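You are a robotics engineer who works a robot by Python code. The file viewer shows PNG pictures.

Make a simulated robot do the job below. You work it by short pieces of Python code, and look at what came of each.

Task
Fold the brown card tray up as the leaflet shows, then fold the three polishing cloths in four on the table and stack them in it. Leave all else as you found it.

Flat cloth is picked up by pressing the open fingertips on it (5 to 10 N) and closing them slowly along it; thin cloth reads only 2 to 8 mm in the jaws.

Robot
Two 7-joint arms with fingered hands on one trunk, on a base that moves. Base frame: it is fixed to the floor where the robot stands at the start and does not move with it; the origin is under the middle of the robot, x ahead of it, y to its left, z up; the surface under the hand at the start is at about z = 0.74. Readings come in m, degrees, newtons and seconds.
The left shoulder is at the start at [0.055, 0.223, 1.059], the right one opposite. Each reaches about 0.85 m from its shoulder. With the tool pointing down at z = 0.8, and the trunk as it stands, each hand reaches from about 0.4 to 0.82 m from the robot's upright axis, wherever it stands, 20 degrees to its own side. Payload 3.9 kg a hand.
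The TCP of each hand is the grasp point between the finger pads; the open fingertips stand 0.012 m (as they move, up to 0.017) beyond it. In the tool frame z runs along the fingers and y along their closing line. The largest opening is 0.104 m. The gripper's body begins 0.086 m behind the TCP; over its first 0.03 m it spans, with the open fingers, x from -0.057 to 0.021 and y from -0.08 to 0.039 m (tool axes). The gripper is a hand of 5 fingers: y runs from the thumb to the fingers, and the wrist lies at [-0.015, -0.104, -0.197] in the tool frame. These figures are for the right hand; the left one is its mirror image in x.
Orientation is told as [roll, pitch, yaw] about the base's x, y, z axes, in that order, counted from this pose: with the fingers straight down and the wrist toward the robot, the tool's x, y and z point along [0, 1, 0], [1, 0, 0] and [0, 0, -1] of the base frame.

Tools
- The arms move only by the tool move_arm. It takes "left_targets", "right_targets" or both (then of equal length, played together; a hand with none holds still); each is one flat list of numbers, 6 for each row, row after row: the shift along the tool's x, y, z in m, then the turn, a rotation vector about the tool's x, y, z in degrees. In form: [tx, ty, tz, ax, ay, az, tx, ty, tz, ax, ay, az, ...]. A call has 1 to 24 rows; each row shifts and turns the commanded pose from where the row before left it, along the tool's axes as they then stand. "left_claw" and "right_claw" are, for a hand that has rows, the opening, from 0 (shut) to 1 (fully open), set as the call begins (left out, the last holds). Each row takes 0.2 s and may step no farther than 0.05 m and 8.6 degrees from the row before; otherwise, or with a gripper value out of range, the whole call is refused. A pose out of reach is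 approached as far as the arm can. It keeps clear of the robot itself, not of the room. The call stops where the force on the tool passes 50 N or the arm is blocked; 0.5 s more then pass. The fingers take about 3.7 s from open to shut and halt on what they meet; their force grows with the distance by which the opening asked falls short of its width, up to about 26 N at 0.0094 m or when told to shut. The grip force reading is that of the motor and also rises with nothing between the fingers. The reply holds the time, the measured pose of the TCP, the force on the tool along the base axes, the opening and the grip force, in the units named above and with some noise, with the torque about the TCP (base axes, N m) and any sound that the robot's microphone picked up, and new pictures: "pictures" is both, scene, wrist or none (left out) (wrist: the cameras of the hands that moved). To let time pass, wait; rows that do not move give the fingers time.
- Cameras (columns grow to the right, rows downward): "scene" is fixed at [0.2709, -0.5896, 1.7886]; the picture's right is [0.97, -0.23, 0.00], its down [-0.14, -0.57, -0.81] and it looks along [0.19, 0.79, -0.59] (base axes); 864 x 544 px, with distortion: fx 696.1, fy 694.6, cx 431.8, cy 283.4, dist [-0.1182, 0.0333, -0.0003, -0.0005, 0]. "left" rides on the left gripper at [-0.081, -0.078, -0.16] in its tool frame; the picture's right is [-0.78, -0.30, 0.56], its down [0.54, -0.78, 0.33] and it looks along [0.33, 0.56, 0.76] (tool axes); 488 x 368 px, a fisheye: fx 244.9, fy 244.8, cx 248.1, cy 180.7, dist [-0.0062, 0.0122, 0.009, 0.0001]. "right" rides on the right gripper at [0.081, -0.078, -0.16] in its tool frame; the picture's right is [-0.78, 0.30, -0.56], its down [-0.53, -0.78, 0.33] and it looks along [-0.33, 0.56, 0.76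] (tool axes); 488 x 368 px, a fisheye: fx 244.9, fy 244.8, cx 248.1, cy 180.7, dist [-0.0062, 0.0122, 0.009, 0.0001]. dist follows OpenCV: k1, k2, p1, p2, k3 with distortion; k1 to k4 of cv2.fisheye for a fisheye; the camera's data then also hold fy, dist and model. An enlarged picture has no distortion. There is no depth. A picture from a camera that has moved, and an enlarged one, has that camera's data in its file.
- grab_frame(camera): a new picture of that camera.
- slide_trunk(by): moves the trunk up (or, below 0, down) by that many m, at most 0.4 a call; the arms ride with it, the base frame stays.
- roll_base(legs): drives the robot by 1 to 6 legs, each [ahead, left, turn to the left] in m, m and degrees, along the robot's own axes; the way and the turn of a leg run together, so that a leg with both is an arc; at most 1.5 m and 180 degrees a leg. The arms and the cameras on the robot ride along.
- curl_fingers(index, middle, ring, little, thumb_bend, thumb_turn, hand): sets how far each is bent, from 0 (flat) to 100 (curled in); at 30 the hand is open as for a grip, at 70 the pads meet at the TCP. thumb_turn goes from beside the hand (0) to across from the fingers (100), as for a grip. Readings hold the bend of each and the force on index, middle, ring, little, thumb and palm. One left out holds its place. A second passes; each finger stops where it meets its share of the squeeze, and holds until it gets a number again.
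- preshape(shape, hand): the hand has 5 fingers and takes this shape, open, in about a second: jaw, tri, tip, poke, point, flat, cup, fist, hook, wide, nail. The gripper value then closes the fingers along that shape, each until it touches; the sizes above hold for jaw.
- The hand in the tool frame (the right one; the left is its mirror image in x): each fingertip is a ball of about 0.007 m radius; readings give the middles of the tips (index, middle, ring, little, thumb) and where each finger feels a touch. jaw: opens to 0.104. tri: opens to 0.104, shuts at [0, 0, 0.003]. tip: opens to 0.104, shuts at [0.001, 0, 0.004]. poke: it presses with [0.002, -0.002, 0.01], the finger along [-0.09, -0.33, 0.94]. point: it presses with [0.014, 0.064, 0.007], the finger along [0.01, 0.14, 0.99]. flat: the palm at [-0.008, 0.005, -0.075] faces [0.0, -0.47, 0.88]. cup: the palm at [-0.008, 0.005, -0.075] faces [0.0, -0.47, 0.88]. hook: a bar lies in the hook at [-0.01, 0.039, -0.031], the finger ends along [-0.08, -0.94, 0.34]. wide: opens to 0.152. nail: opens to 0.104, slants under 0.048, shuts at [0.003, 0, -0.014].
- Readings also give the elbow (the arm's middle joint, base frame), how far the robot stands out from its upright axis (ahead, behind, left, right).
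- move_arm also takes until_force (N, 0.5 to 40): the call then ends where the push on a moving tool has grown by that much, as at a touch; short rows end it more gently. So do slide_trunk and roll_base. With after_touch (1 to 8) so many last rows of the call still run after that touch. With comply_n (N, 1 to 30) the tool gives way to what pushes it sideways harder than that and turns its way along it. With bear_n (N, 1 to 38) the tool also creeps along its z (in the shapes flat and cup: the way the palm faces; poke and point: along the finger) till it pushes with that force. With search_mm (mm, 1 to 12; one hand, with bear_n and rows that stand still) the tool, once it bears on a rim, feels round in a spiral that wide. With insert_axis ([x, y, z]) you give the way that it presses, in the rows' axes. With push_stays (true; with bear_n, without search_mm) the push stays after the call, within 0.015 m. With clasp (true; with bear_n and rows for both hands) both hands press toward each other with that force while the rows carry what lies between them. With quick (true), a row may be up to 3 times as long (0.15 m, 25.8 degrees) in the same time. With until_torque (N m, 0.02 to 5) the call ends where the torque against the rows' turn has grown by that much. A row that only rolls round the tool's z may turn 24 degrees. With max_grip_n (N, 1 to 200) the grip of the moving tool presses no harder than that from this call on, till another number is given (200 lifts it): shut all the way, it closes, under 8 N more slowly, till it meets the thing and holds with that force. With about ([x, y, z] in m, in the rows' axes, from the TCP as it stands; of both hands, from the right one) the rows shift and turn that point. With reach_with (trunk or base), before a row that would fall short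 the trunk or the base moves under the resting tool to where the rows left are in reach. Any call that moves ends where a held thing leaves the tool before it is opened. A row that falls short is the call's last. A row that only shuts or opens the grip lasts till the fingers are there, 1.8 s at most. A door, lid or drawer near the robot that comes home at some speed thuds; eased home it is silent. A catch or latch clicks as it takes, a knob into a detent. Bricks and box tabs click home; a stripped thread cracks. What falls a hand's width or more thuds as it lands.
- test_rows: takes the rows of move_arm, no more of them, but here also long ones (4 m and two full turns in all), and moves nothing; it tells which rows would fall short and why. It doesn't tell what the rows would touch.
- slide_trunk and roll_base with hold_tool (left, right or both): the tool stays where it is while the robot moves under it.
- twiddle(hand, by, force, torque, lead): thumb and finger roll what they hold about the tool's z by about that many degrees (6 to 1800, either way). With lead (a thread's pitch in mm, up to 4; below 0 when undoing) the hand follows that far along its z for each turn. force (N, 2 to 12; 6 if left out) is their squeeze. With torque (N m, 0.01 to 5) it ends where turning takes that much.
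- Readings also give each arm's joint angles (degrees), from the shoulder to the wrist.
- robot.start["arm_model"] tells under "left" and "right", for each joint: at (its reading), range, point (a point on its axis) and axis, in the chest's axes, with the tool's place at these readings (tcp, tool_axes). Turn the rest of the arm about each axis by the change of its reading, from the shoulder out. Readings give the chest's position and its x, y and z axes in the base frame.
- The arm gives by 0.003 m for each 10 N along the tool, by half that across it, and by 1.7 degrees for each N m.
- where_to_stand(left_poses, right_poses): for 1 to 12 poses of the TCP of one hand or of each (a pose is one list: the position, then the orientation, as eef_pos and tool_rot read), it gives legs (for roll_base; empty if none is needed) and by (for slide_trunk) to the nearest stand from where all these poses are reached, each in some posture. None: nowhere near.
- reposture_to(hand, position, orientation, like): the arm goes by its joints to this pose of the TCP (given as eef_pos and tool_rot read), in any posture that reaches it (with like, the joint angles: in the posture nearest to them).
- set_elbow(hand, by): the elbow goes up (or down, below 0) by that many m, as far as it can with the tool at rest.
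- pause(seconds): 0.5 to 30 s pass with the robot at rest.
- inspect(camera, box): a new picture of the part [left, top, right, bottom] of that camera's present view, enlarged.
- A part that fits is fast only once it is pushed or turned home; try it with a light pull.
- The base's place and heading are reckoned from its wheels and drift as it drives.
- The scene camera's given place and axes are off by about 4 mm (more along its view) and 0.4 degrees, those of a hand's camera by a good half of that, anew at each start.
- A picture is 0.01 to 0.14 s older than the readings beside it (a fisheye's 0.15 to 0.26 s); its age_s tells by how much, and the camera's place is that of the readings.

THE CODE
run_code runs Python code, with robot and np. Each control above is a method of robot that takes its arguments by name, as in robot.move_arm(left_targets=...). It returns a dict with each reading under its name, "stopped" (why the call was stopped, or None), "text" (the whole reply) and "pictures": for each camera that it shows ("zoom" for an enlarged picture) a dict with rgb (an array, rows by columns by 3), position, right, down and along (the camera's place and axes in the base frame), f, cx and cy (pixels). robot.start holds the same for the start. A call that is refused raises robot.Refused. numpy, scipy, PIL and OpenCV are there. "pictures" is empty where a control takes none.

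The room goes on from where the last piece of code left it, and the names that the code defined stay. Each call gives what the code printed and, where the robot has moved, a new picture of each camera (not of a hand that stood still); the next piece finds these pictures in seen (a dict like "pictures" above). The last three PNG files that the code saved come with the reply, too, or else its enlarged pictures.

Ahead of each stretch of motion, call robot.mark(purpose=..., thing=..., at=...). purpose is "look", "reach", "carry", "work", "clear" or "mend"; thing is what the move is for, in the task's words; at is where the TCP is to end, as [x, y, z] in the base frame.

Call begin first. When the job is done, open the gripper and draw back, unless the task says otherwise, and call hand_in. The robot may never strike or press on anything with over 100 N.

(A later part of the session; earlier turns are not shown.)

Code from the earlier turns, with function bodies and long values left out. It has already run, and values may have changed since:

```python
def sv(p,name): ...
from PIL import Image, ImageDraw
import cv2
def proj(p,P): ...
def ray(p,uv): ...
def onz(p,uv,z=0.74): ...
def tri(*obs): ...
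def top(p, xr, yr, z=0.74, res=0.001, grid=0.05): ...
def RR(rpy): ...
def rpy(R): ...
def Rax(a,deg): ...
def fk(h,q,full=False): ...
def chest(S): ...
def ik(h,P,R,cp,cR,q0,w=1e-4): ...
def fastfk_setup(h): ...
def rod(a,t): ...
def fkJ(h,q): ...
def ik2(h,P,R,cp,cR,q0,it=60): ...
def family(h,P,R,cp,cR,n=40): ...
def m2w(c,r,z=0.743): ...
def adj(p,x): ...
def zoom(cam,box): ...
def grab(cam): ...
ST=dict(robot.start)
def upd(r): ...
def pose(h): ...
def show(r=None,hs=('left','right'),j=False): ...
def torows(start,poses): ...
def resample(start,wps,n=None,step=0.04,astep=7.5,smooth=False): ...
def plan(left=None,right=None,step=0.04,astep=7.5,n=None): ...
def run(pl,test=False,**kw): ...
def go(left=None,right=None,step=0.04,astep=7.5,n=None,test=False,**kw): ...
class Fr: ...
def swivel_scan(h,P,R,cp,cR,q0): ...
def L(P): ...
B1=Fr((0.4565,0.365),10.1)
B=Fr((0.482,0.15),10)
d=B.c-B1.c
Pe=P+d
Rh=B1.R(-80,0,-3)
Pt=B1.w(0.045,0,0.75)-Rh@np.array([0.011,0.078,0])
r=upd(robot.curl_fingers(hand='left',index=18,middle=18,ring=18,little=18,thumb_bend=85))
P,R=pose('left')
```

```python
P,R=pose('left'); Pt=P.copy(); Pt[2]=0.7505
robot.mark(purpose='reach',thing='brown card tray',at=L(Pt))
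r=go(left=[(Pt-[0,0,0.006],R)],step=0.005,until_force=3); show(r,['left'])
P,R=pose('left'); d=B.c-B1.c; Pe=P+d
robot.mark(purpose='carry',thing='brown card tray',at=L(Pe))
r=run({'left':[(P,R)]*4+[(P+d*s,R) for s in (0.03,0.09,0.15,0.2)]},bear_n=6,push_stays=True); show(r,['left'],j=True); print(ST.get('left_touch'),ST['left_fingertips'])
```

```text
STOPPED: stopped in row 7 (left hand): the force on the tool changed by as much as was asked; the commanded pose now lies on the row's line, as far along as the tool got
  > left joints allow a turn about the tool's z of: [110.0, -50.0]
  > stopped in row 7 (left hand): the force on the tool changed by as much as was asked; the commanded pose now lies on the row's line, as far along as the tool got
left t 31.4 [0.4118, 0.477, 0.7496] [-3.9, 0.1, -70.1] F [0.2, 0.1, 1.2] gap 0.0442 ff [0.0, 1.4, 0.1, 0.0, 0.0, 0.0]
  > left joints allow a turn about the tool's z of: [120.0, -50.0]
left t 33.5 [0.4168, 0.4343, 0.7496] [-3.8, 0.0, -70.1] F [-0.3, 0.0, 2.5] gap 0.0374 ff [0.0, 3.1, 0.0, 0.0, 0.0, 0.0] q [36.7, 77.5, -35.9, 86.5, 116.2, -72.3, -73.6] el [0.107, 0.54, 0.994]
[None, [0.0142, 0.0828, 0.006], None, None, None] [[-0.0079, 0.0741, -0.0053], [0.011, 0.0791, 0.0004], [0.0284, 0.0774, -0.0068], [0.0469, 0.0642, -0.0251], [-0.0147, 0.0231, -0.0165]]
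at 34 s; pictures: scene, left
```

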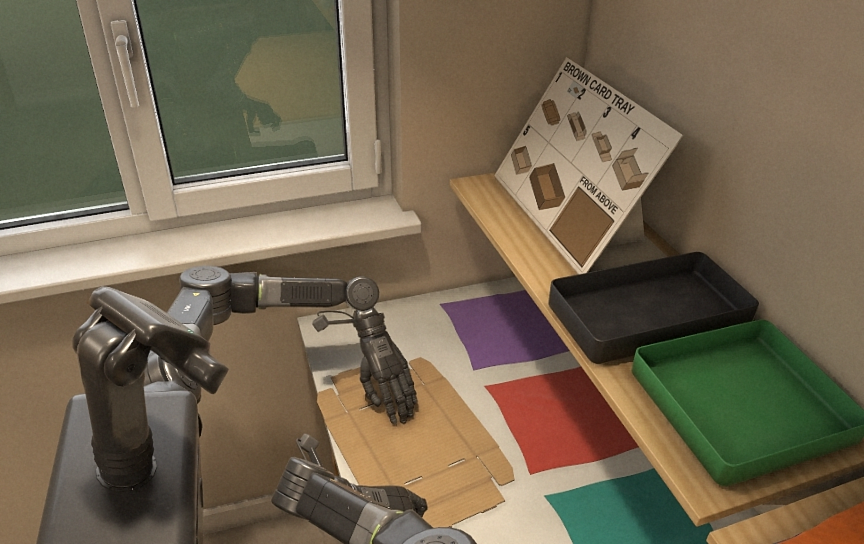

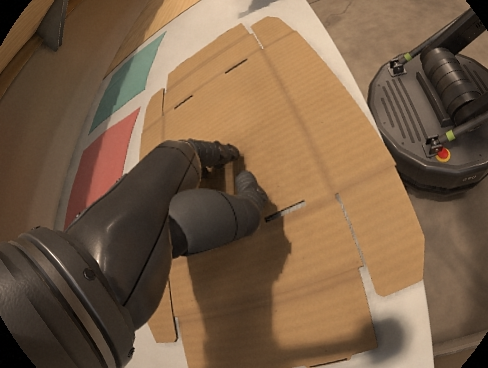

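```python
BU,BV=0.1115,0.0875
q=[(0,0.1395),(0.110,0.1395),(0.110,0.1375),(0.166,0.133),(0.190,0.120),(0.190,0.093),(0.186,0.089),(0.166,0.089),(0.166,0.0845),(0.226,0.081),(0.226,0.0)]
OUT=q+[(u,-v) for u,v in q[::-1]]; OUT=OUT+[(-u,v) for u,v in OUT[::-1]]
def drawpoly(im,p,pts,col=(0,255,0),n=8):
    d=ImageDraw.Draw(im); pts=np.array(pts)
    for a,b in zip(pts[:-1],pts[1:]):
        uv=proj(p,np.linspace(a,b,n))
        if (uv>-5000).all(): d.line([tuple(x) for x in uv],fill=col,width=1)
def edgefit(pics,F,segs,z=0.7427,rngs=(0.02,0.02,8)):
    # segs: list of ((u,v),(u,v)) with outside on the left... contrast of brownness across the edge
    S=[];N=[]
    for a,b in segs:
        a=np.array(a);b=np.array(b);l=np.linalg.norm(b-a)
        if l<0.01: continue
        t=(b-a)/l; n=np.array([-t[1],t[0]])
        for s in np.arange(0.003,l-0.002,0.004): S.append(a+t*s);N.append(n)
    S=np.array(S);N=np.array(N); ims=[]
    for p in pics:
        c=cv2.GaussianBlur(p['rgb'].astype(np.float32),(0,0),0.8)
        ims.append((c[...,0]-c[...,2])/(c.sum(-1)+30)*(c.sum(-1)>150))
    def score(x,e):
        G=Fr(x[:2],x[2]); tot=0
        for p,im in zip(pics,ims):
            vals=[]
            for sg in (-1,1):
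                Q=S+N*e*sg; Wd=G.c+Q[:,:1]*G.u+Q[:,1:]*G.v+[0,0,z]
                uv=proj(p,Wd).astype(np.float32)
                vals.append(cv2.remap(im,uv[None,:,0],uv[None,:,1],cv2.INTER_LINEAR,borderValue=0)[0])
            ok=(vals[0]>0.02)&(vals[1]>0.02)
            tot+=np.clip(vals[0]-vals[1],-0.1,0.1)[ok].sum()
        return -tot
    from scipy.optimize import minimize
    x=np.array([F.c[0],F.c[1],F.a])
    for e in (0.012,0.005,0.002,0.001):
        x=minimize(score,x,args=(e,),method='Nelder-Mead',options=dict(initial_simplex=np.r_[[x],x+np.diag([e,e,e*300])],xatol=1e-4,fatol=1e-3)).x
    return Fr(x[:2],x[2]),score(x,0.002)
SEG=list(zip(OUT[:-1],OUT[1:]))
gl=grab('left'); gs=zoom('scene',[300,330,540,544]); gr=grab('right')
for pics in ([gl],[gs],[gr]):
    G,sc=edgefit(pics,Fr((0.464,0.323),14),SEG); print(G.c,G.a,sc)
G,sc=edgefit([gl,gs],Fr((0.464,0.323),14),SEG)
for p,nm in ((gl,'a.png'),(gs,'b.png')):
    im=Image.fromarray(p['rgb']); drawpoly(im,p,[G.w(u,v,0.7427) for u,v in OUT]); im.save(nm)
```

```text
[0.463  0.3334 0.    ] 13.928103657601323 -18.004217
[0.4585 0.3345 0.    ] 13.956097238475627 -22.53395
[0.4573 0.3344 0.    ] 14.25077492447586 -13.174817
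at 34 s; pictures: a.png, b.png
```

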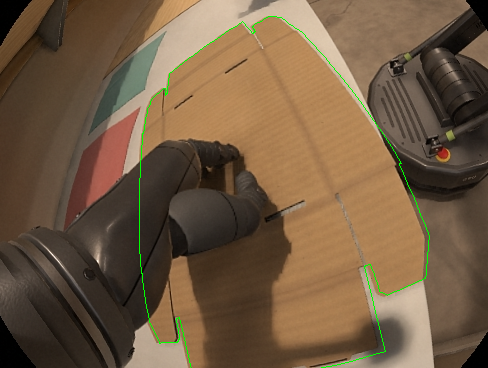

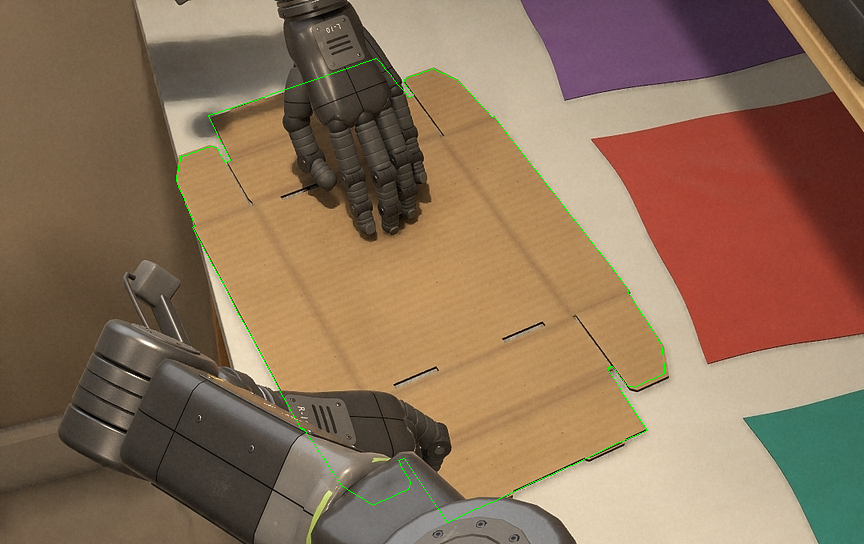

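```python
B1=Fr((0.458,0.334),14)
P,R=pose('left')
robot.mark(purpose='mend',thing='brown card tray',at=L(P+[-0.008,0.035,0.016]))
r=go(left=[(P+[0,0.003,0.012],R),(P+[-0.008,0.035,0.016],R)],step=0.015); show(r,['left'])
r=upd(robot.curl_fingers(hand='left',index=5,middle=5,ring=5,little=5,thumb_bend=40,thumb_turn=0)); show(r,['left']); print(ST['left_fingertips'],ST['left_bend'])
P,R=pose('left'); print(np.array([B1.l(x) for x in P+np.array(ST['left_fingertips'])@R.T]))
sv(zoom('scene',[330,320,450,440]),'a.png')
sv(zoom('right',[60,0,220,120]),'b.png')
```

```text
> left joints allow a turn about the tool's z of: [110.0, -50.0]
left t 35.0 [0.4081, 0.4692, 0.7646] [-3.9, 0.3, -70.2] F [-0.1, 0.0, -0.3] gap 0.0498 ff [0.0, 0.0, 0.1, 0.0, 0.0, 0.1]
left t 36.4 [0.408, 0.4694, 0.7646] [-3.9, 0.3, -70.1] F [-0.1, -0.3, -0.5] gap 0.1216 ff [0.1, 0.1, 0.0, 0.1, 0.0, 0.0]
[[-0.0099, 0.0868, -0.0127], [0.0108, 0.0999, -0.0124], [0.0321, 0.0917, -0.0191], [0.0519, 0.0742, -0.0331], [-0.0948, -0.0155, -0.0463]] [8.0, 5.0, 5.0, 3.0, 38.0, 14.0]
[[ 0.0561 -0.0158  0.7775]
 [ 0.0452  0.0061  0.7757]
 [ 0.0556  0.0268  0.781 ]
 [ 0.0751  0.0456  0.7937]
 [ 0.1492 -0.1083  0.8173]]
at 36 s; pictures: scene, left, a.png, b.png
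```

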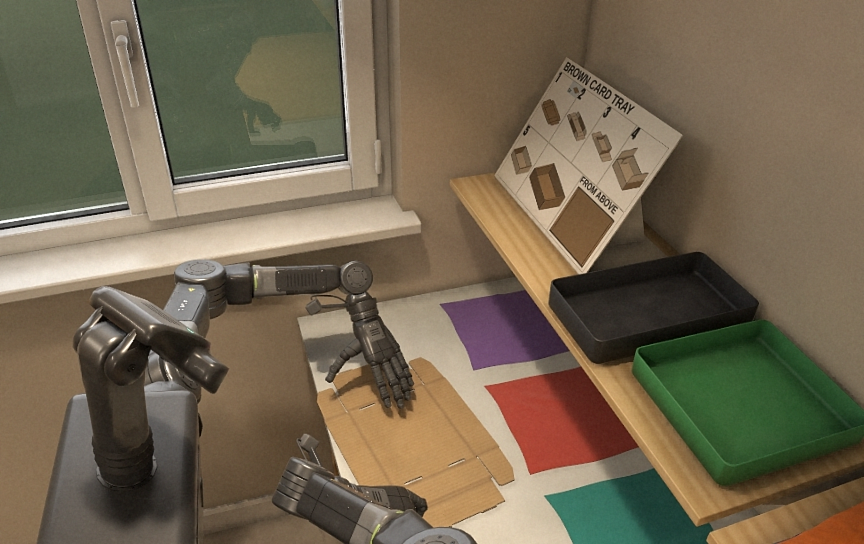

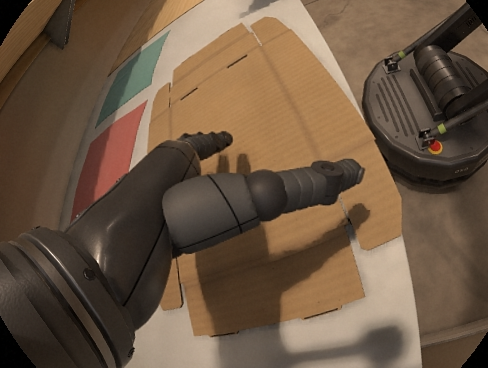

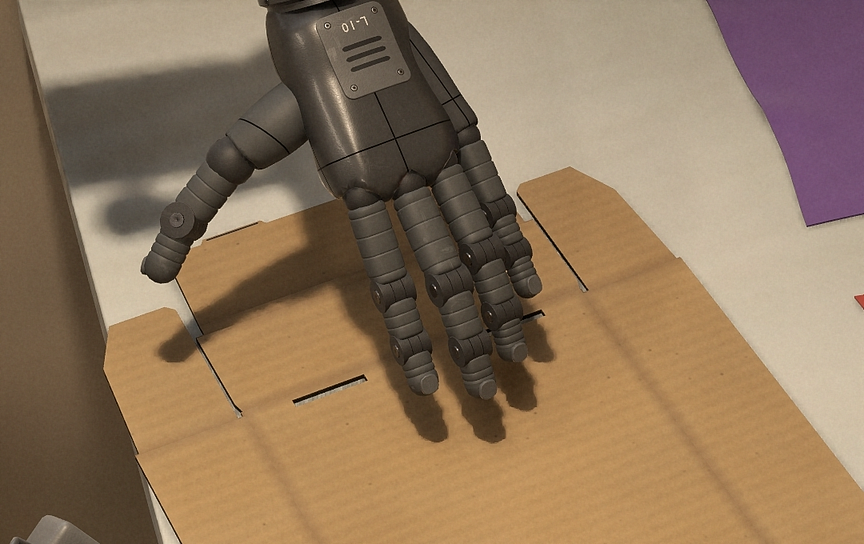

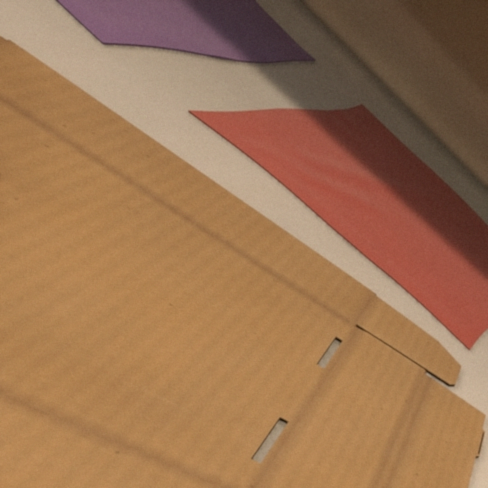

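```python
P,R=pose('left'); Pt=P.copy(); Pt[2]=0.7386
robot.mark(purpose='reach',thing='brown card tray',at=L(Pt))
r=go(left=[(Pt-[0,0,0.010],R)],step=0.005,until_force=4); show(r,['left']); print(ST.get('left_touch'))
P,R=pose('left'); B=Fr((0.482,0.15),9)
def carry_pose(P,R,F0,F1,s):
    G=Fr(F0.c[:2]+(F1.c-F0.c)[:2]*s,F0.a+(F1.a-F0.a)*s)
    return G.w(*F0.l(P)),Rax([0,0,1],G.a-F0.a)@R
robot.mark(purpose='carry',thing='brown card tray',at=L(carry_pose(P,R,B1,B,1)[0]))
r=run({'left':[(P,R)]*4+[carry_pose(P,R,B1,B,s) for s in (0.03,0.09,0.16,0.24,0.3)]},bear_n=6,push_stays=True,insert_axis=L(R.T@np.array([0,0,-1.]))); show(r,['left'],j=True); print(ST.get('left_touch'),ST['left_fingertips'],r.get('left_still pressing with'))
gl=grab('left'); gs=zoom('scene',[300,330,540,544]); gr=grab('right')
for pics in ([gl],[gs],[gr]):
    G,sc=edgefit(pics,Fr((0.465,0.279),13),SEG); print(G.c,G.a,sc)
```

```text
STOPPED: stopped in row 8 (left hand): the force on the tool changed by as much as was asked; the commanded pose now lies on the row's line, as far along as the tool got
  > left joints allow a turn about the tool's z of: [110.0, -50.0]
  > stopped in row 8 (left hand): the force on the tool changed by as much as was asked; the commanded pose now lies on the row's line, as far along as the tool got
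left t 38.6 [0.4087, 0.4686, 0.7364] [-3.8, -0.2, -70.2] F [-0.3, -1.2, 3.1] gap 0.1403 ff [0.1, 3.5, 0.0, 0.0, 0.1, 0.1]
[None, [0.0108, 0.0994, -0.0072], None, None, None]
  > left joints allow a turn about the tool's z of: [120.0, -50.0]
left t 41.0 [0.4197, 0.4143, 0.7321] [-3.9, -0.4, -71.6] F [0.1, -1.0, 4.0] gap 0.1404 ff [0.0, 3.3, 0.8, 0.1, 0.0, 0.1] q [35.5, 74.6, -35.5, 87.4, 113.7, -71.3, -73.0] el [0.113, 0.536, 0.978]
[None, [0.0097, 0.1024, -0.0108], [0.0324, 0.0919, -0.0117], None, None] [[-0.0107, 0.0918, -0.0194], [0.009, 0.1019, -0.0161], [0.0318, 0.0918, -0.0176], [0.0519, 0.0746, -0.0336], [-0.106, -0.0138, -0.0815]] 6
[0.474  0.2743 0.    ] 14.133153091162672 -17.763966
[0.4685 0.2791 0.    ] 14.010949838906235 -22.505156
[0.4673 0.2795 0.    ] 14.334699666780068 -14.576887
at 41 s; pictures: scene, left, 060_zoom.png
```

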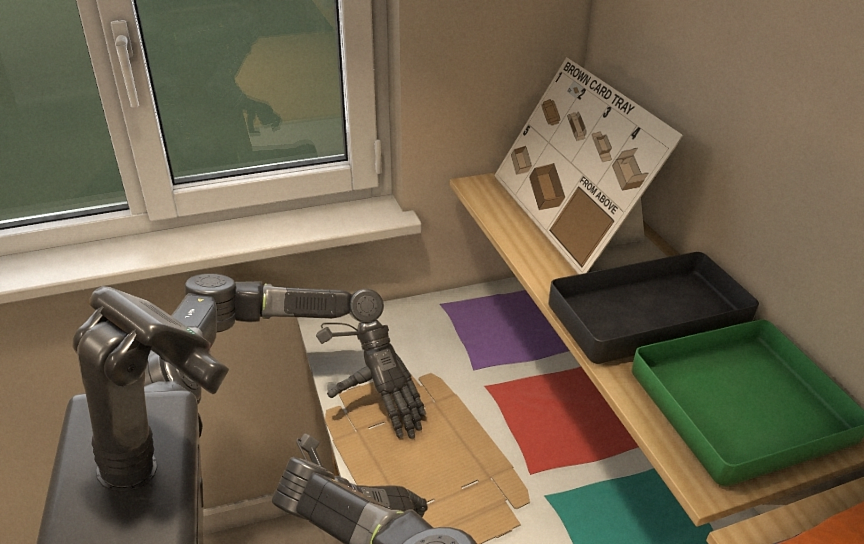

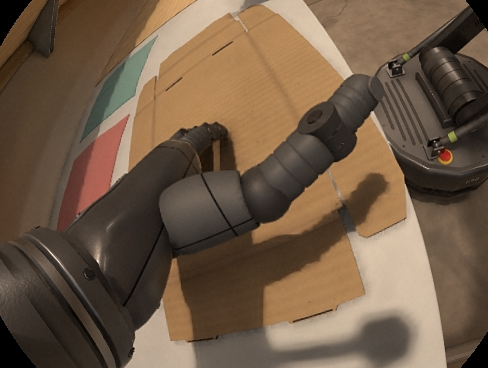

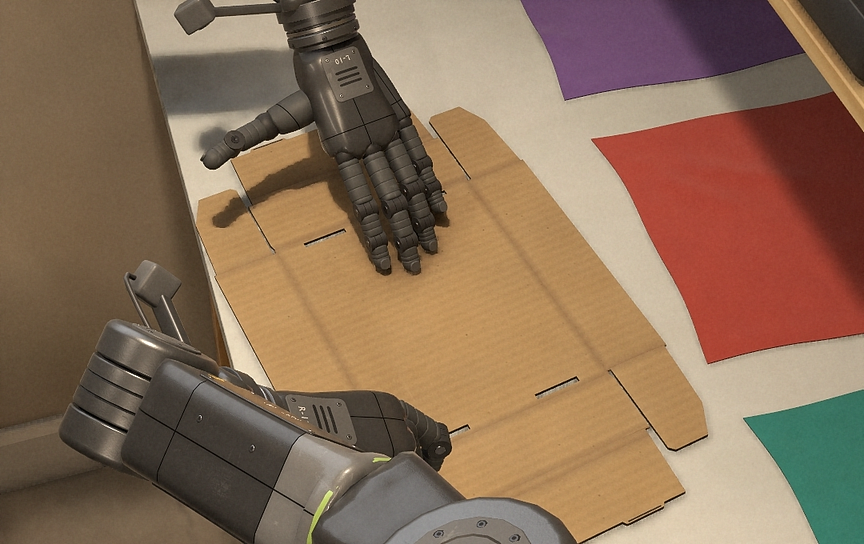

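```python
B1=Fr((0.468,0.279),14.1); B=Fr((0.475,0.13),9)
P,R=pose('left')
robot.mark(purpose='carry',thing='brown card tray',at=L(carry_pose(P,R,B1,B,1)[0]))
r=run({'left':[carry_pose(P,R,B1,B,s) for s in [0.02]+list(np.linspace(0.08,0.97,9))+[1,1,1]]},bear_n=9,push_stays=True,insert_axis=L(R.T@np.array([0,0,-1.]))); show(r,['left'],j=True); print(ST.get('left_touch'),ST['left_fingertips'],r.get('left_still pressing with'))
gl=grab('left'); gs=zoom('scene',[320,370,540,544]); gr=grab('right')
for pics in ([gl],[gs],[gr]):
    G,sc=edgefit(pics,Fr((0.475,0.13),12),SEG); print(G.c,G.a,sc)
im=Image.fromarray(gr['rgb']); drawpoly(im,gr,[G.w(u,v,0.7427) for u,v in OUT]); im.resize((976,736)).save('a.png')
```

```text
> left joints allow a turn about the tool's z of: [140.0, -190.0]
left t 44.1 [0.4376, 0.2682, 0.7296] [-3.3, -1.9, -77.3] F [-2.7, 0.2, 8.5] gap 0.1403 ff [0.0, 8.3, 1.0, 0.1, 0.0, 0.0] q [42.4, 60.8, -40.0, 99.8, 98.8, -69.5, -54.8] el [0.162, 0.503, 0.925]
[None, [0.0121, 0.1016, -0.011], [0.0344, 0.0912, -0.0119], None, None] [[-0.0107, 0.0918, -0.0194], [0.0113, 0.1018, -0.0153], [0.0328, 0.0927, -0.0175], [0.0519, 0.0746, -0.0336], [-0.106, -0.0138, -0.0815]] 9
[0.4841 0.1307 0.    ] 14.943223992111704 -19.732319
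[0.4796 0.1355 0.    ] 15.045256674876853 -12.047386
[0.4817 0.125  0.    ] 15.03872304730693 -9.348682
at 44 s; pictures: scene, left, a.png
```

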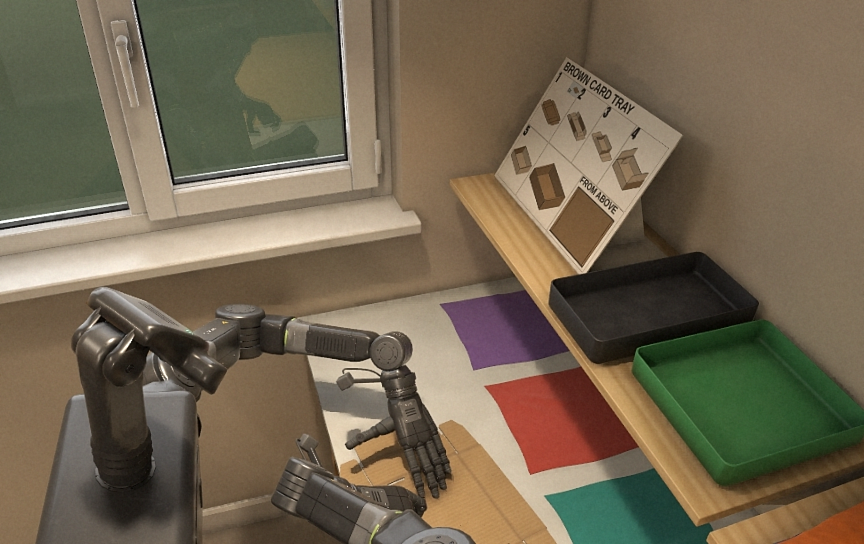

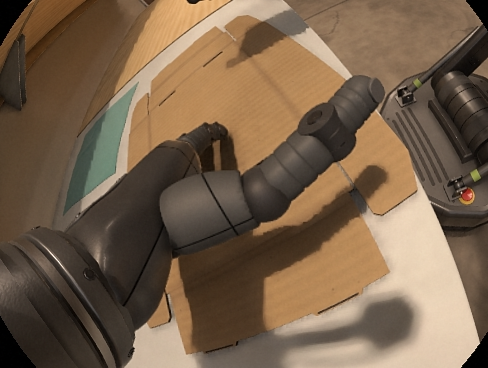

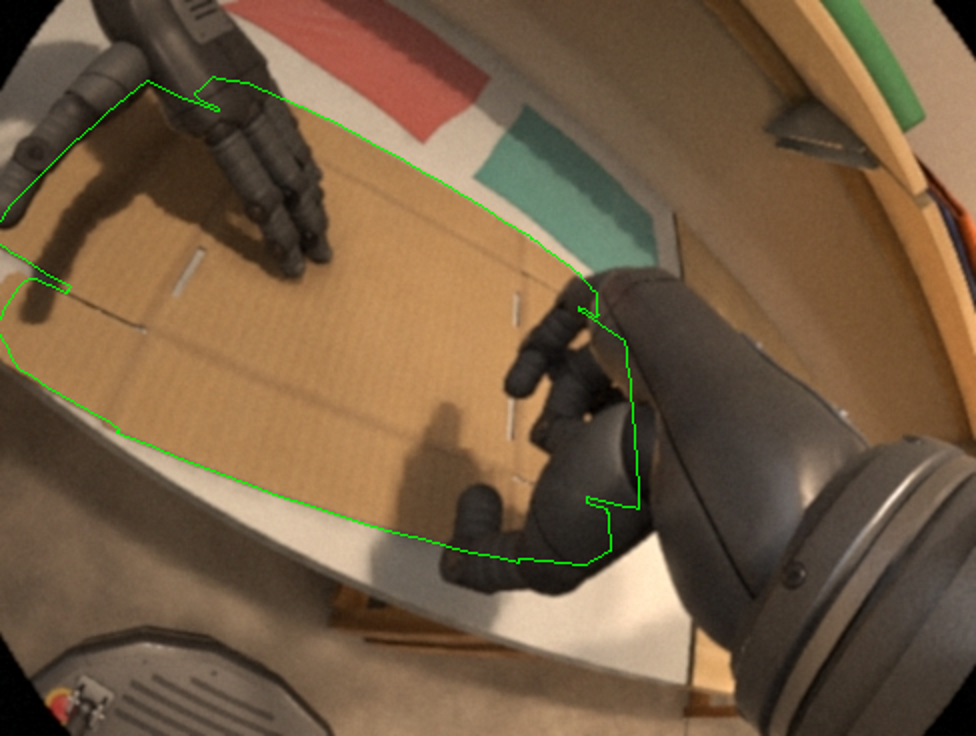

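```python
zr=zoom('right',[30,90,320,310]); 
B=Fr((0.480,0.135),15)
def topB(p,F,ur,vr,z=0.7427,res=0.0005,grid=0.02,outline=True):
    vs=np.arange(vr[1],vr[0],-res); us=np.arange(ur[1],ur[0],-res)
    V,U=np.meshgrid(vs,us,indexing='ij')
    uv=proj(p,F.c+U[...,None]*F.u+V[...,None]*F.v+[0,0,z]).astype(np.float32)
    im=Image.fromarray(cv2.remap(p['rgb'],uv[...,0],uv[...,1],cv2.INTER_CUBIC)); d=ImageDraw.Draw(im,'RGBA')
    f=lambda u,v:((ur[1]-u)/res,(vr[1]-v)/res)
    if grid:
        for v in np.arange(np.ceil(vr[0]/grid)*grid,vr[1],grid): d.line([f(ur[0],v),f(ur[1],v)],fill=(0,255,255,45)); d.text(f(ur[1],v),f'{v:.2f}',fill=(255,255,0,255))
        for u in np.arange(np.ceil(ur[0]/grid)*grid,ur[1],grid): d.line([f(u,vr[0]),f(u,vr[1])],fill=(0,255,255,45)); d.text(f(u,vr[1]),f'{u:.2f}',fill=(255,255,0,255))
    if outline:
        d.line([f(*x) for x in OUT],fill=(0,255,0,150))
        d.line([f(BU,BV),f(-BU,BV),f(-BU,-BV),f(BU,-BV),f(BU,BV)],fill=(255,0,0,110))
    return im
topB(zr,B,(-0.24,0.24),(-0.17,0.17)).save('a.png')
topB(gl,B,(-0.24,0.24),(-0.17,0.17)).save('b.png')
sv(zoom('left',[150,0,330,90]),'c.png')
```

```text
at 44 s; pictures: a.png, b.png, c.png
```

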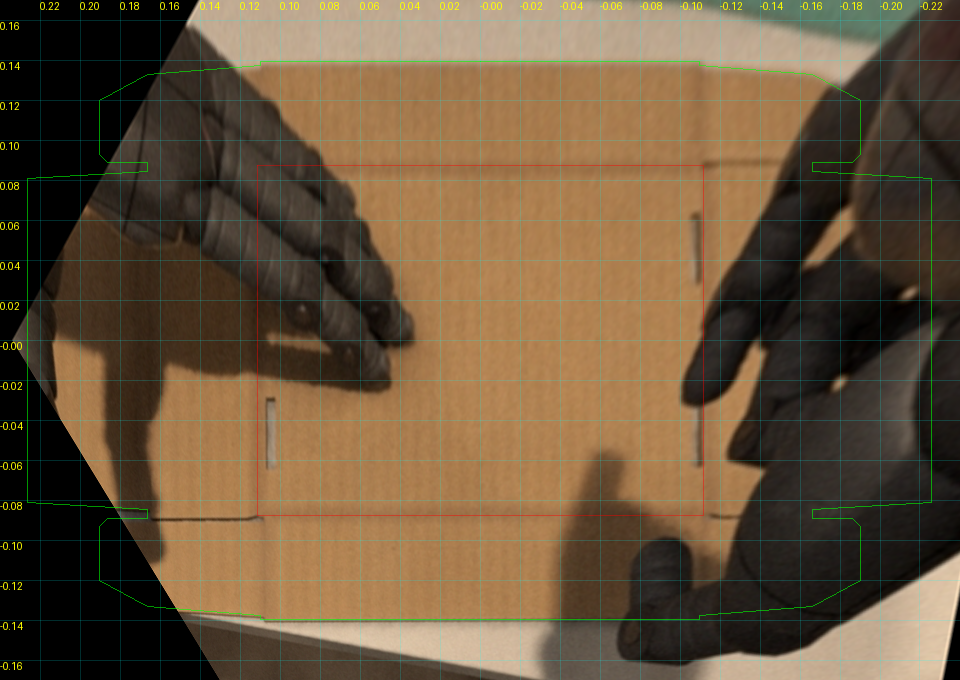

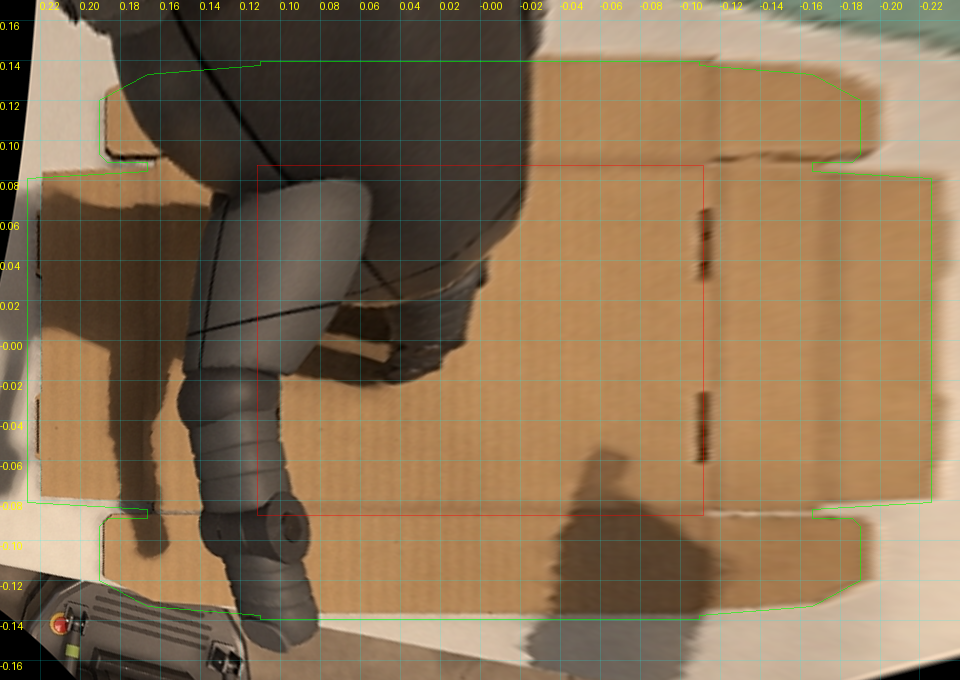

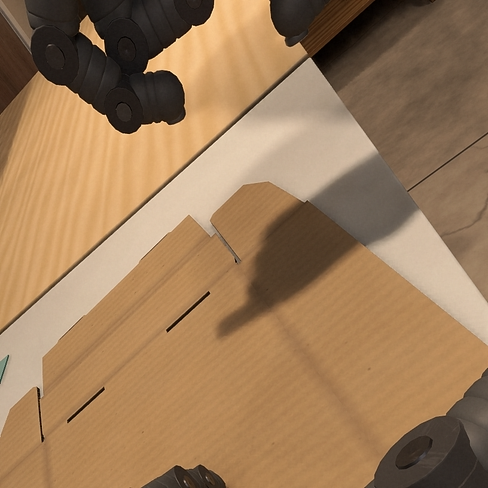

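```python
za=zoom('left',[170,0,235,60]); sv(za,'a.png')
zb=zoom('left',[235,0,285,40]); sv(zb,'b.png')
P,R=pose('right')
for t in np.array(ST['right_fingertips'])[[0,4]]:
    print(proj(za,P+R@t),proj(zb,P+R@t))
sv(zoom('left',[340,60,400,120]),'c.png')
```

```text
[281.2613 -46.1716] [-235.2028 -128.4972]
[ 576.817  -267.8223] [ 216.8338 -467.5001]
at 44 s; pictures: a.png, b.png, c.png
```

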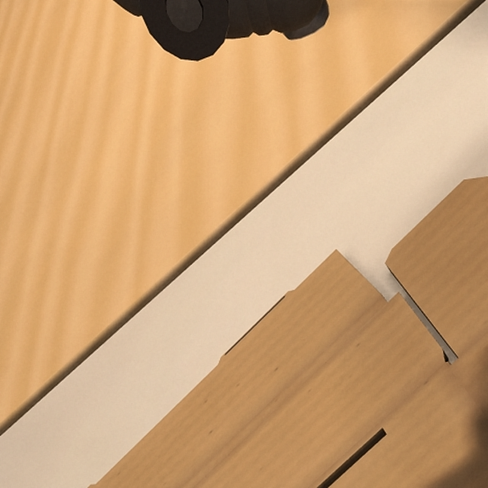

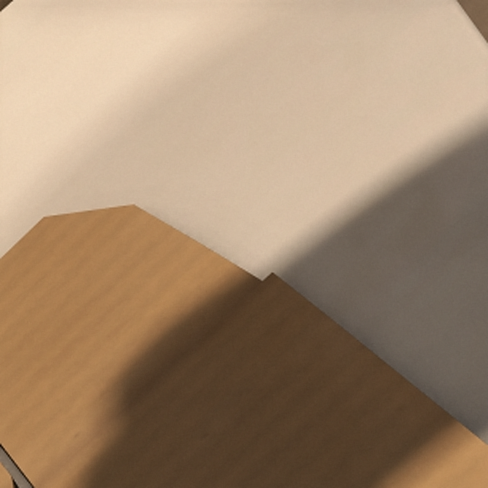

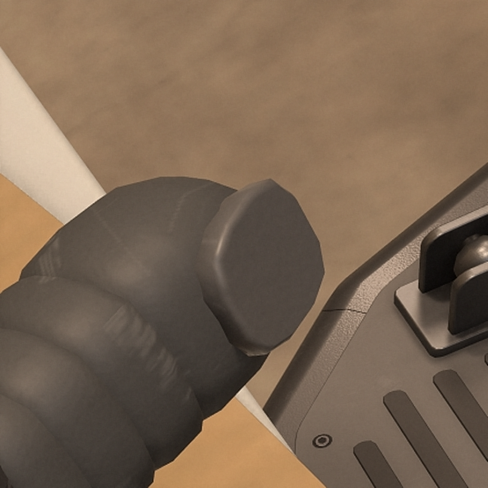

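```python
B=Fr((0.480,0.133),15)
def tcp_for(Ppoint,R,off): return np.array(Ppoint)-R@np.array(off)
NT=np.array([0.002,-0.022,-0.0075])
Rn=B.R(0,7); Pt=tcp_for(B.w(-0.028,-0.149,0.740),Rn,NT)
pl=plan(right=[(Pt+[0,0,0.03],Rn),(Pt+[0,0,0.010],Rn)],step=0.02,astep=4); run(pl,test=True)
robot.mark(purpose='reach',thing='brown card tray, near long wall',at=L(Pt))
r=run(pl); show(r,['right'],j=True)
r=go(right=[(Pt-[0,0,0.006],Rn)],step=0.003,until_force=2); show(r)
def touch(h,F=None):
    P,R=pose(h); T=r.get(h+'_touch') or []
    for i,t in enumerate(T):
        if t is not None: print('  touch',h,i,t,(F or B).l(P+R@np.array(t)))
def tips(h,idx=(0,1,2,3,4),F=None):
    P,R=pose(h)
    for i in idx: print('  tip',h,i,ST[h+'_fingertips'][i],(F or B).l(P+R@np.array(ST[h+'_fingertips'][i])))
touch('right'); tips('right',(0,4))
sv(zoom('right',[190,170,310,320]),'a.png')
sv(zoom('left',[200,0,340,110]),'b.png')
```

```text
4 rows; test: every row is in reach
right fingertips at the last pose, as now bent (base frame): [[0.389, 0.079, 0.762], [0.359, 0.06, 0.791], [0.359, 0.043, 0.799], [0.36, 0.032, 0.805], [0.338, 0.066, 0.757]]
  > right joints allow a turn about the tool's z of: [70.0, -160.0]
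right t 45.7 [0.3658, 0.0711, 0.7452] [-0.1, -6.9, 14.9] F [0.1, 0.3, 0.0] gap 0.0375 ff [0.0, 0.1, 0.1, 0.0, 0.1, 0.0] q [98.2, 3.0, -116.2, 122.9, 33.0, -86.5, 117.5] el [0.383, -0.222, 1.0441]
STOPPED: stopped in row 5 (right hand): the force on the tool changed by as much as was asked; the commanded pose now lies on the row's line, as far along as the tool got
  > right joints allow a turn about the tool's z of: [70.0, -160.0]
  > stopped in row 5 (right hand): the force on the tool changed by as much as was asked; the commanded pose now lies on the row's line, as far along as the tool got
left t 47.3 [0.4376, 0.2672, 0.7302] [-3.5, -1.9, -77.5] F [-3.6, -1.0, 9.5] gap 0.1399 ff [0.0, 9.8, 0.0, 0.1, 0.0, 0.0]
right t 47.3 [0.3662, 0.0711, 0.7366] [0.0, -6.9, 14.9] F [-0.1, 0.4, 0.0] gap 0.0374 ff [0.1, 0.0, 0.0, 0.0, 0.1, 0.0]
  tip right 0 [0.0013, 0.026, -0.0141] [-0.0291 -0.1018  0.7537]
  tip right 4 [0.001, -0.0264, -0.0155] [-0.0293 -0.154   0.7488]
at 47 s; pictures: scene, right, a.png, b.png
```

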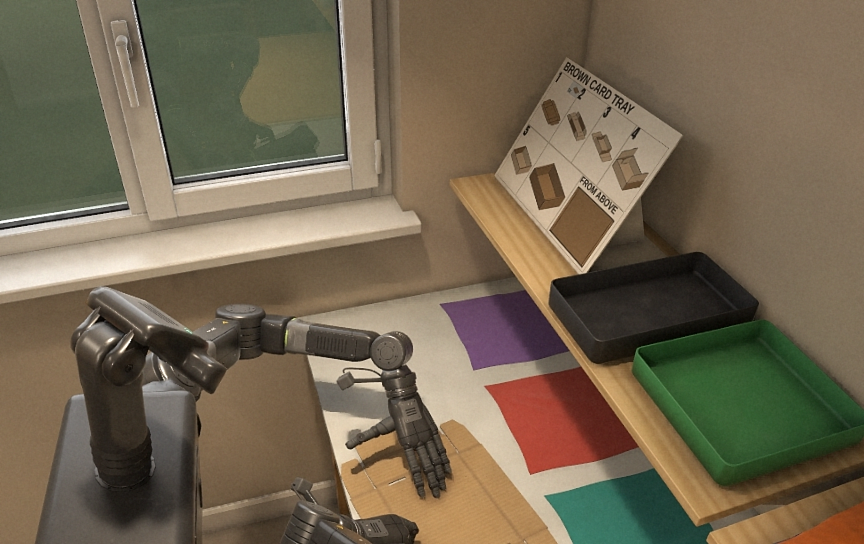

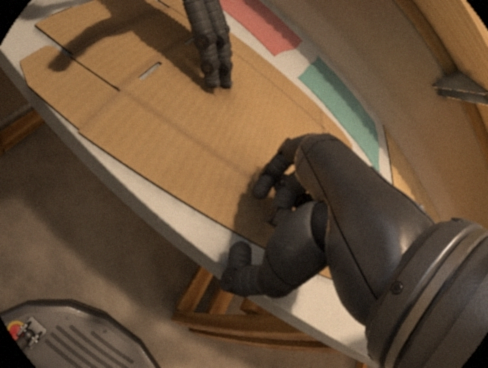

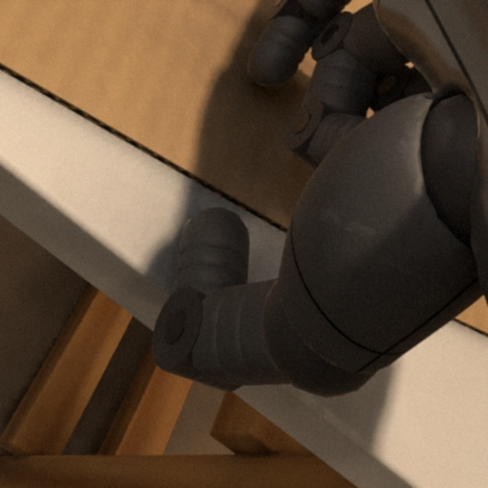

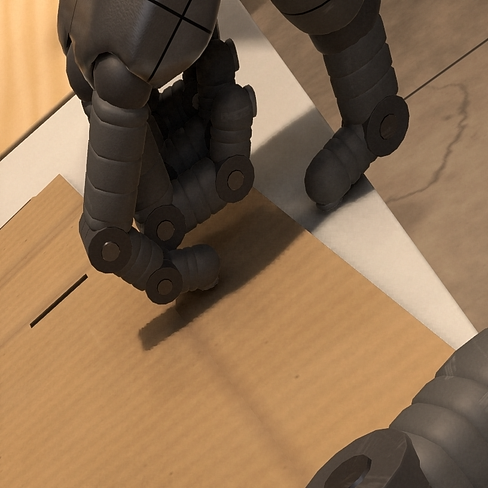

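```python
P,R=pose('right')
robot.mark(purpose='work',thing='brown card tray, near long wall',at=L(P+B.v*0.013))
r=run({'right':[(P,R)]*2+[(P+B.v*s,R) for s in (0.003,0.006,0.009,0.011,0.013,0.013)]},bear_n=2.5,insert_axis=L(R.T@np.array([0,0,-1.]))); show(r); touch('right'); tips('right',(0,4))
sv(zoom('right',[190,170,310,320]),'a.png')
sv(zoom('left',[250,10,310,70]),'b.png')
```

```text
> right joints allow a turn about the tool's z of: [80.0, -160.0]
left t 49.5 [0.4405, 0.2682, 0.7301] [-3.5, -1.7, -76.5] F [2.9, -0.2, 8.4] gap 0.1399 ff [0.0, 8.2, 0.1, 0.0, 0.0, 0.1]
right t 49.5 [0.3775, 0.0749, 0.7362] [0.0, -6.7, 14.9] F [-3.5, 0.2, 3.1] gap 0.0382 ff [0.1, 0.0, 0.0, 0.0, 4.8, 0.1]
  touch right 4 [-0.0017, -0.025, -0.0073] [-0.0312 -0.1397  0.7405]
  tip right 0 [0.0013, 0.026, -0.0141] [-0.0283 -0.0899  0.7532]
  tip right 4 [0.0019, -0.0265, -0.0143] [-0.0276 -0.142   0.7473]
at 49 s; pictures: scene, right, a.png, b.png
```

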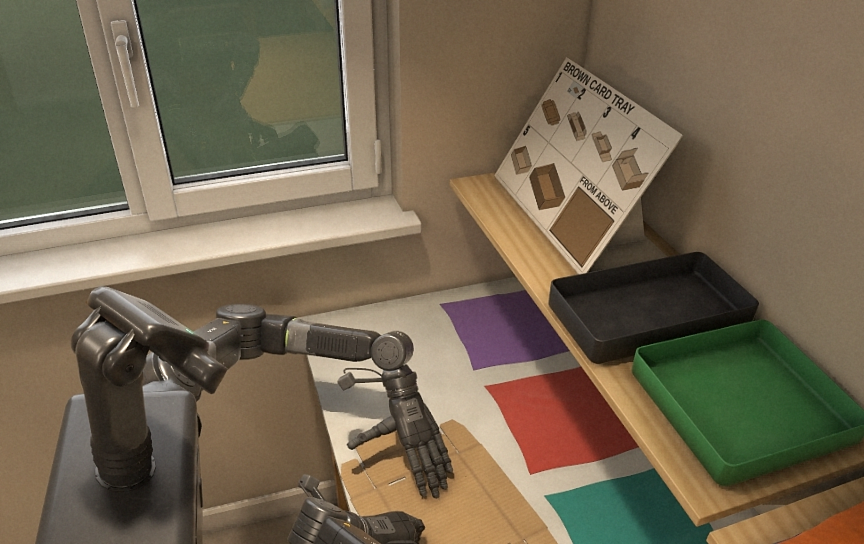

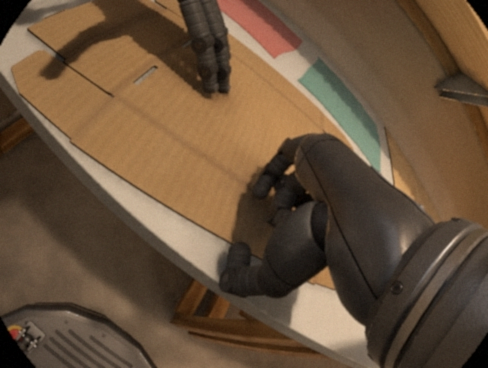

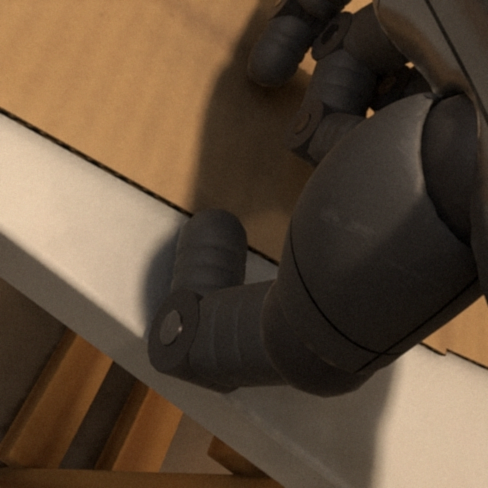

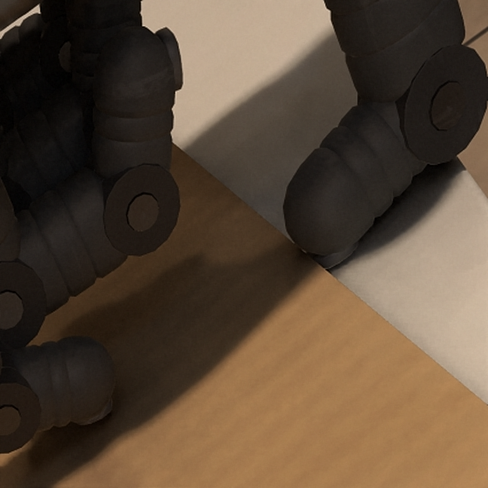

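```python
P,R=pose('right'); Pn0=P.copy()
def arc(P0,dirin,ang,rad=0.052): return P0+dirin*rad*(1-np.cos(np.radians(ang)))+np.array([0,0,rad*np.sin(np.radians(ang))])
robot.mark(purpose='work',thing='brown card tray, near long wall',at=L(arc(Pn0,B.v,20)))
r=run({'right':[(arc(Pn0,B.v,a)+B.v*0.001,R) for a in (3,7,12,17,22)]}); show(r); touch('right'); tips('right',(0,4))
sv(zoom('right',[190,170,310,320]),'a.png')
sv(zoom('left',[230,0,330,90]),'b.png')
```

```text
> right joints allow a turn about the tool's z of: [80.0, -160.0]
left t 51.0 [0.4406, 0.2682, 0.7302] [-3.5, -1.8, -76.5] F [2.3, -0.4, 8.9] gap 0.1399 ff [0.0, 8.9, 0.1, 0.1, 0.0, 0.1]
right t 51.0 [0.3836, 0.076, 0.7548] [0.0, -6.9, 14.8] F [0.0, -0.1, 0.3] gap 0.0376 ff [0.0, 0.0, 0.0, 0.0, 0.0, 0.0]
  tip right 0 [0.0013, 0.026, -0.0141] [-0.0289 -0.0837  0.7719]
  tip right 4 [0.0005, -0.0268, -0.0156] [-0.0295 -0.1363  0.7671]
at 51 s; pictures: scene, right, a.png, b.png
```

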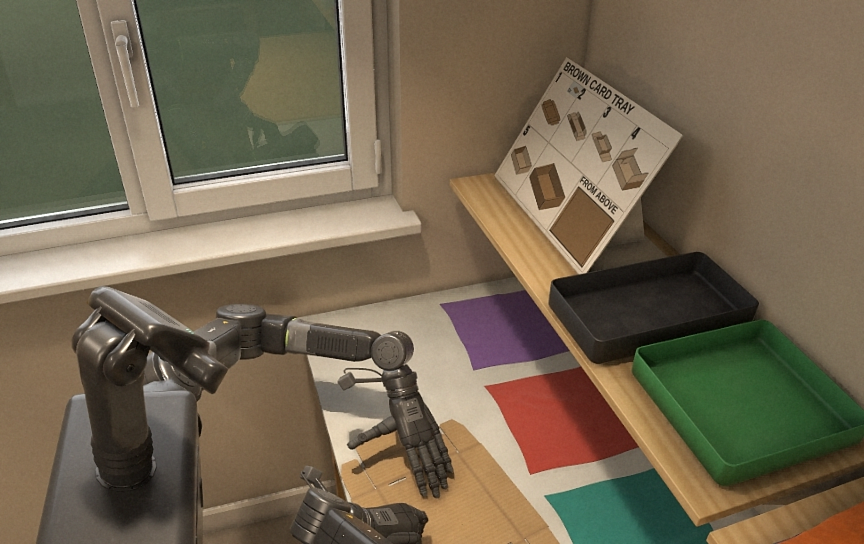

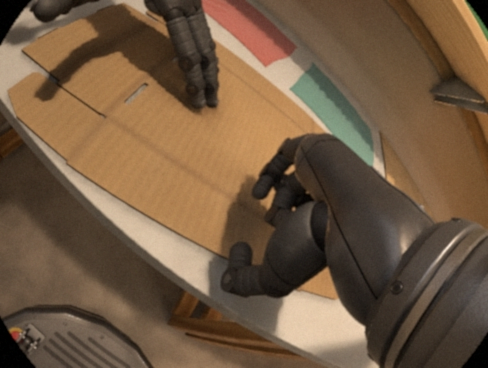

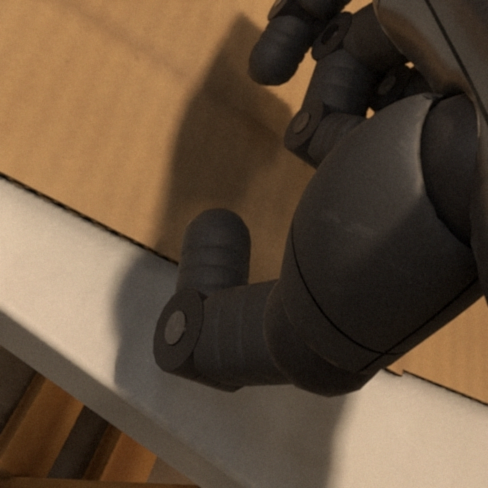

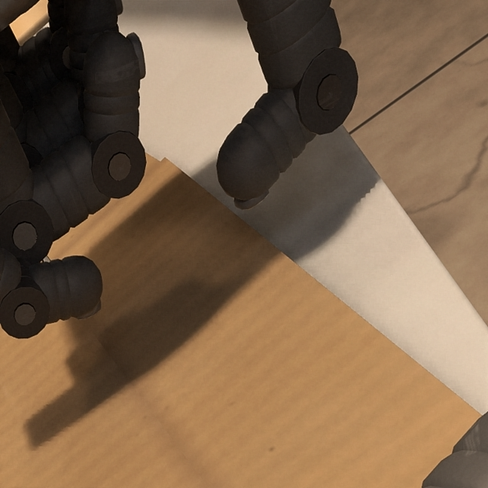

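```python
zb=zoom('left',[205,0,305,90]); zc=zoom('right',[200,140,310,310])
def toolplane(p,h,yr,zr,x=0.0,res=0.0001):
    P,R=pose(h); ys=np.arange(yr[1],yr[0],-res); zs_=np.arange(zr[0],zr[1],res)
    Z,Y=np.meshgrid(zs_,ys,indexing='ij'); Wd=P+np.stack([np.full_like(Y,x),Y,Z],-1)@R.T
    uv=proj(p,Wd).astype(np.float32); a=cv2.remap(p['rgb'],uv[...,0],uv[...,1],cv2.INTER_CUBIC)
    a=(255*(a/255.)**0.55).astype(np.uint8)
    im=Image.fromarray(a); d=ImageDraw.Draw(im,'RGBA')
    for y in np.arange(np.ceil(yr[0]*100),yr[1]*100)/100: d.line([((yr[1]-y)/res,0),((yr[1]-y)/res,im.height)],fill=(0,255,255,60)); d.text(((yr[1]-y)/res,0),f'{y:.2f}',fill=(255,0,0))
    for z in np.arange(np.ceil(zr[0]*100),zr[1]*100)/100: d.line([(0,(z-zr[0])/res),(im.width,(z-zr[0])/res)],fill=(0,255,255,60)); d.text((0,(z-zr[0])/res),f'{z:.2f}',fill=(255,0,0))
    for t in ST[h+'_fingertips']:
        c=((yr[1]-t[1])/res,(t[2]-zr[0])/res); rr=0.007/res; d.ellipse([c[0]-rr,c[1]-rr,c[0]+rr,c[1]+rr],outline=(0,255,0))
    return im
toolplane(zb,'right',(-0.07,0.075),(-0.07,0.01),res=0.00015).save('a.png')
toolplane(zc,'right',(-0.07,0.075),(-0.07,0.01),res=0.00015).save('b.png')
```

```text
at 51 s; pictures: a.png, b.png
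```

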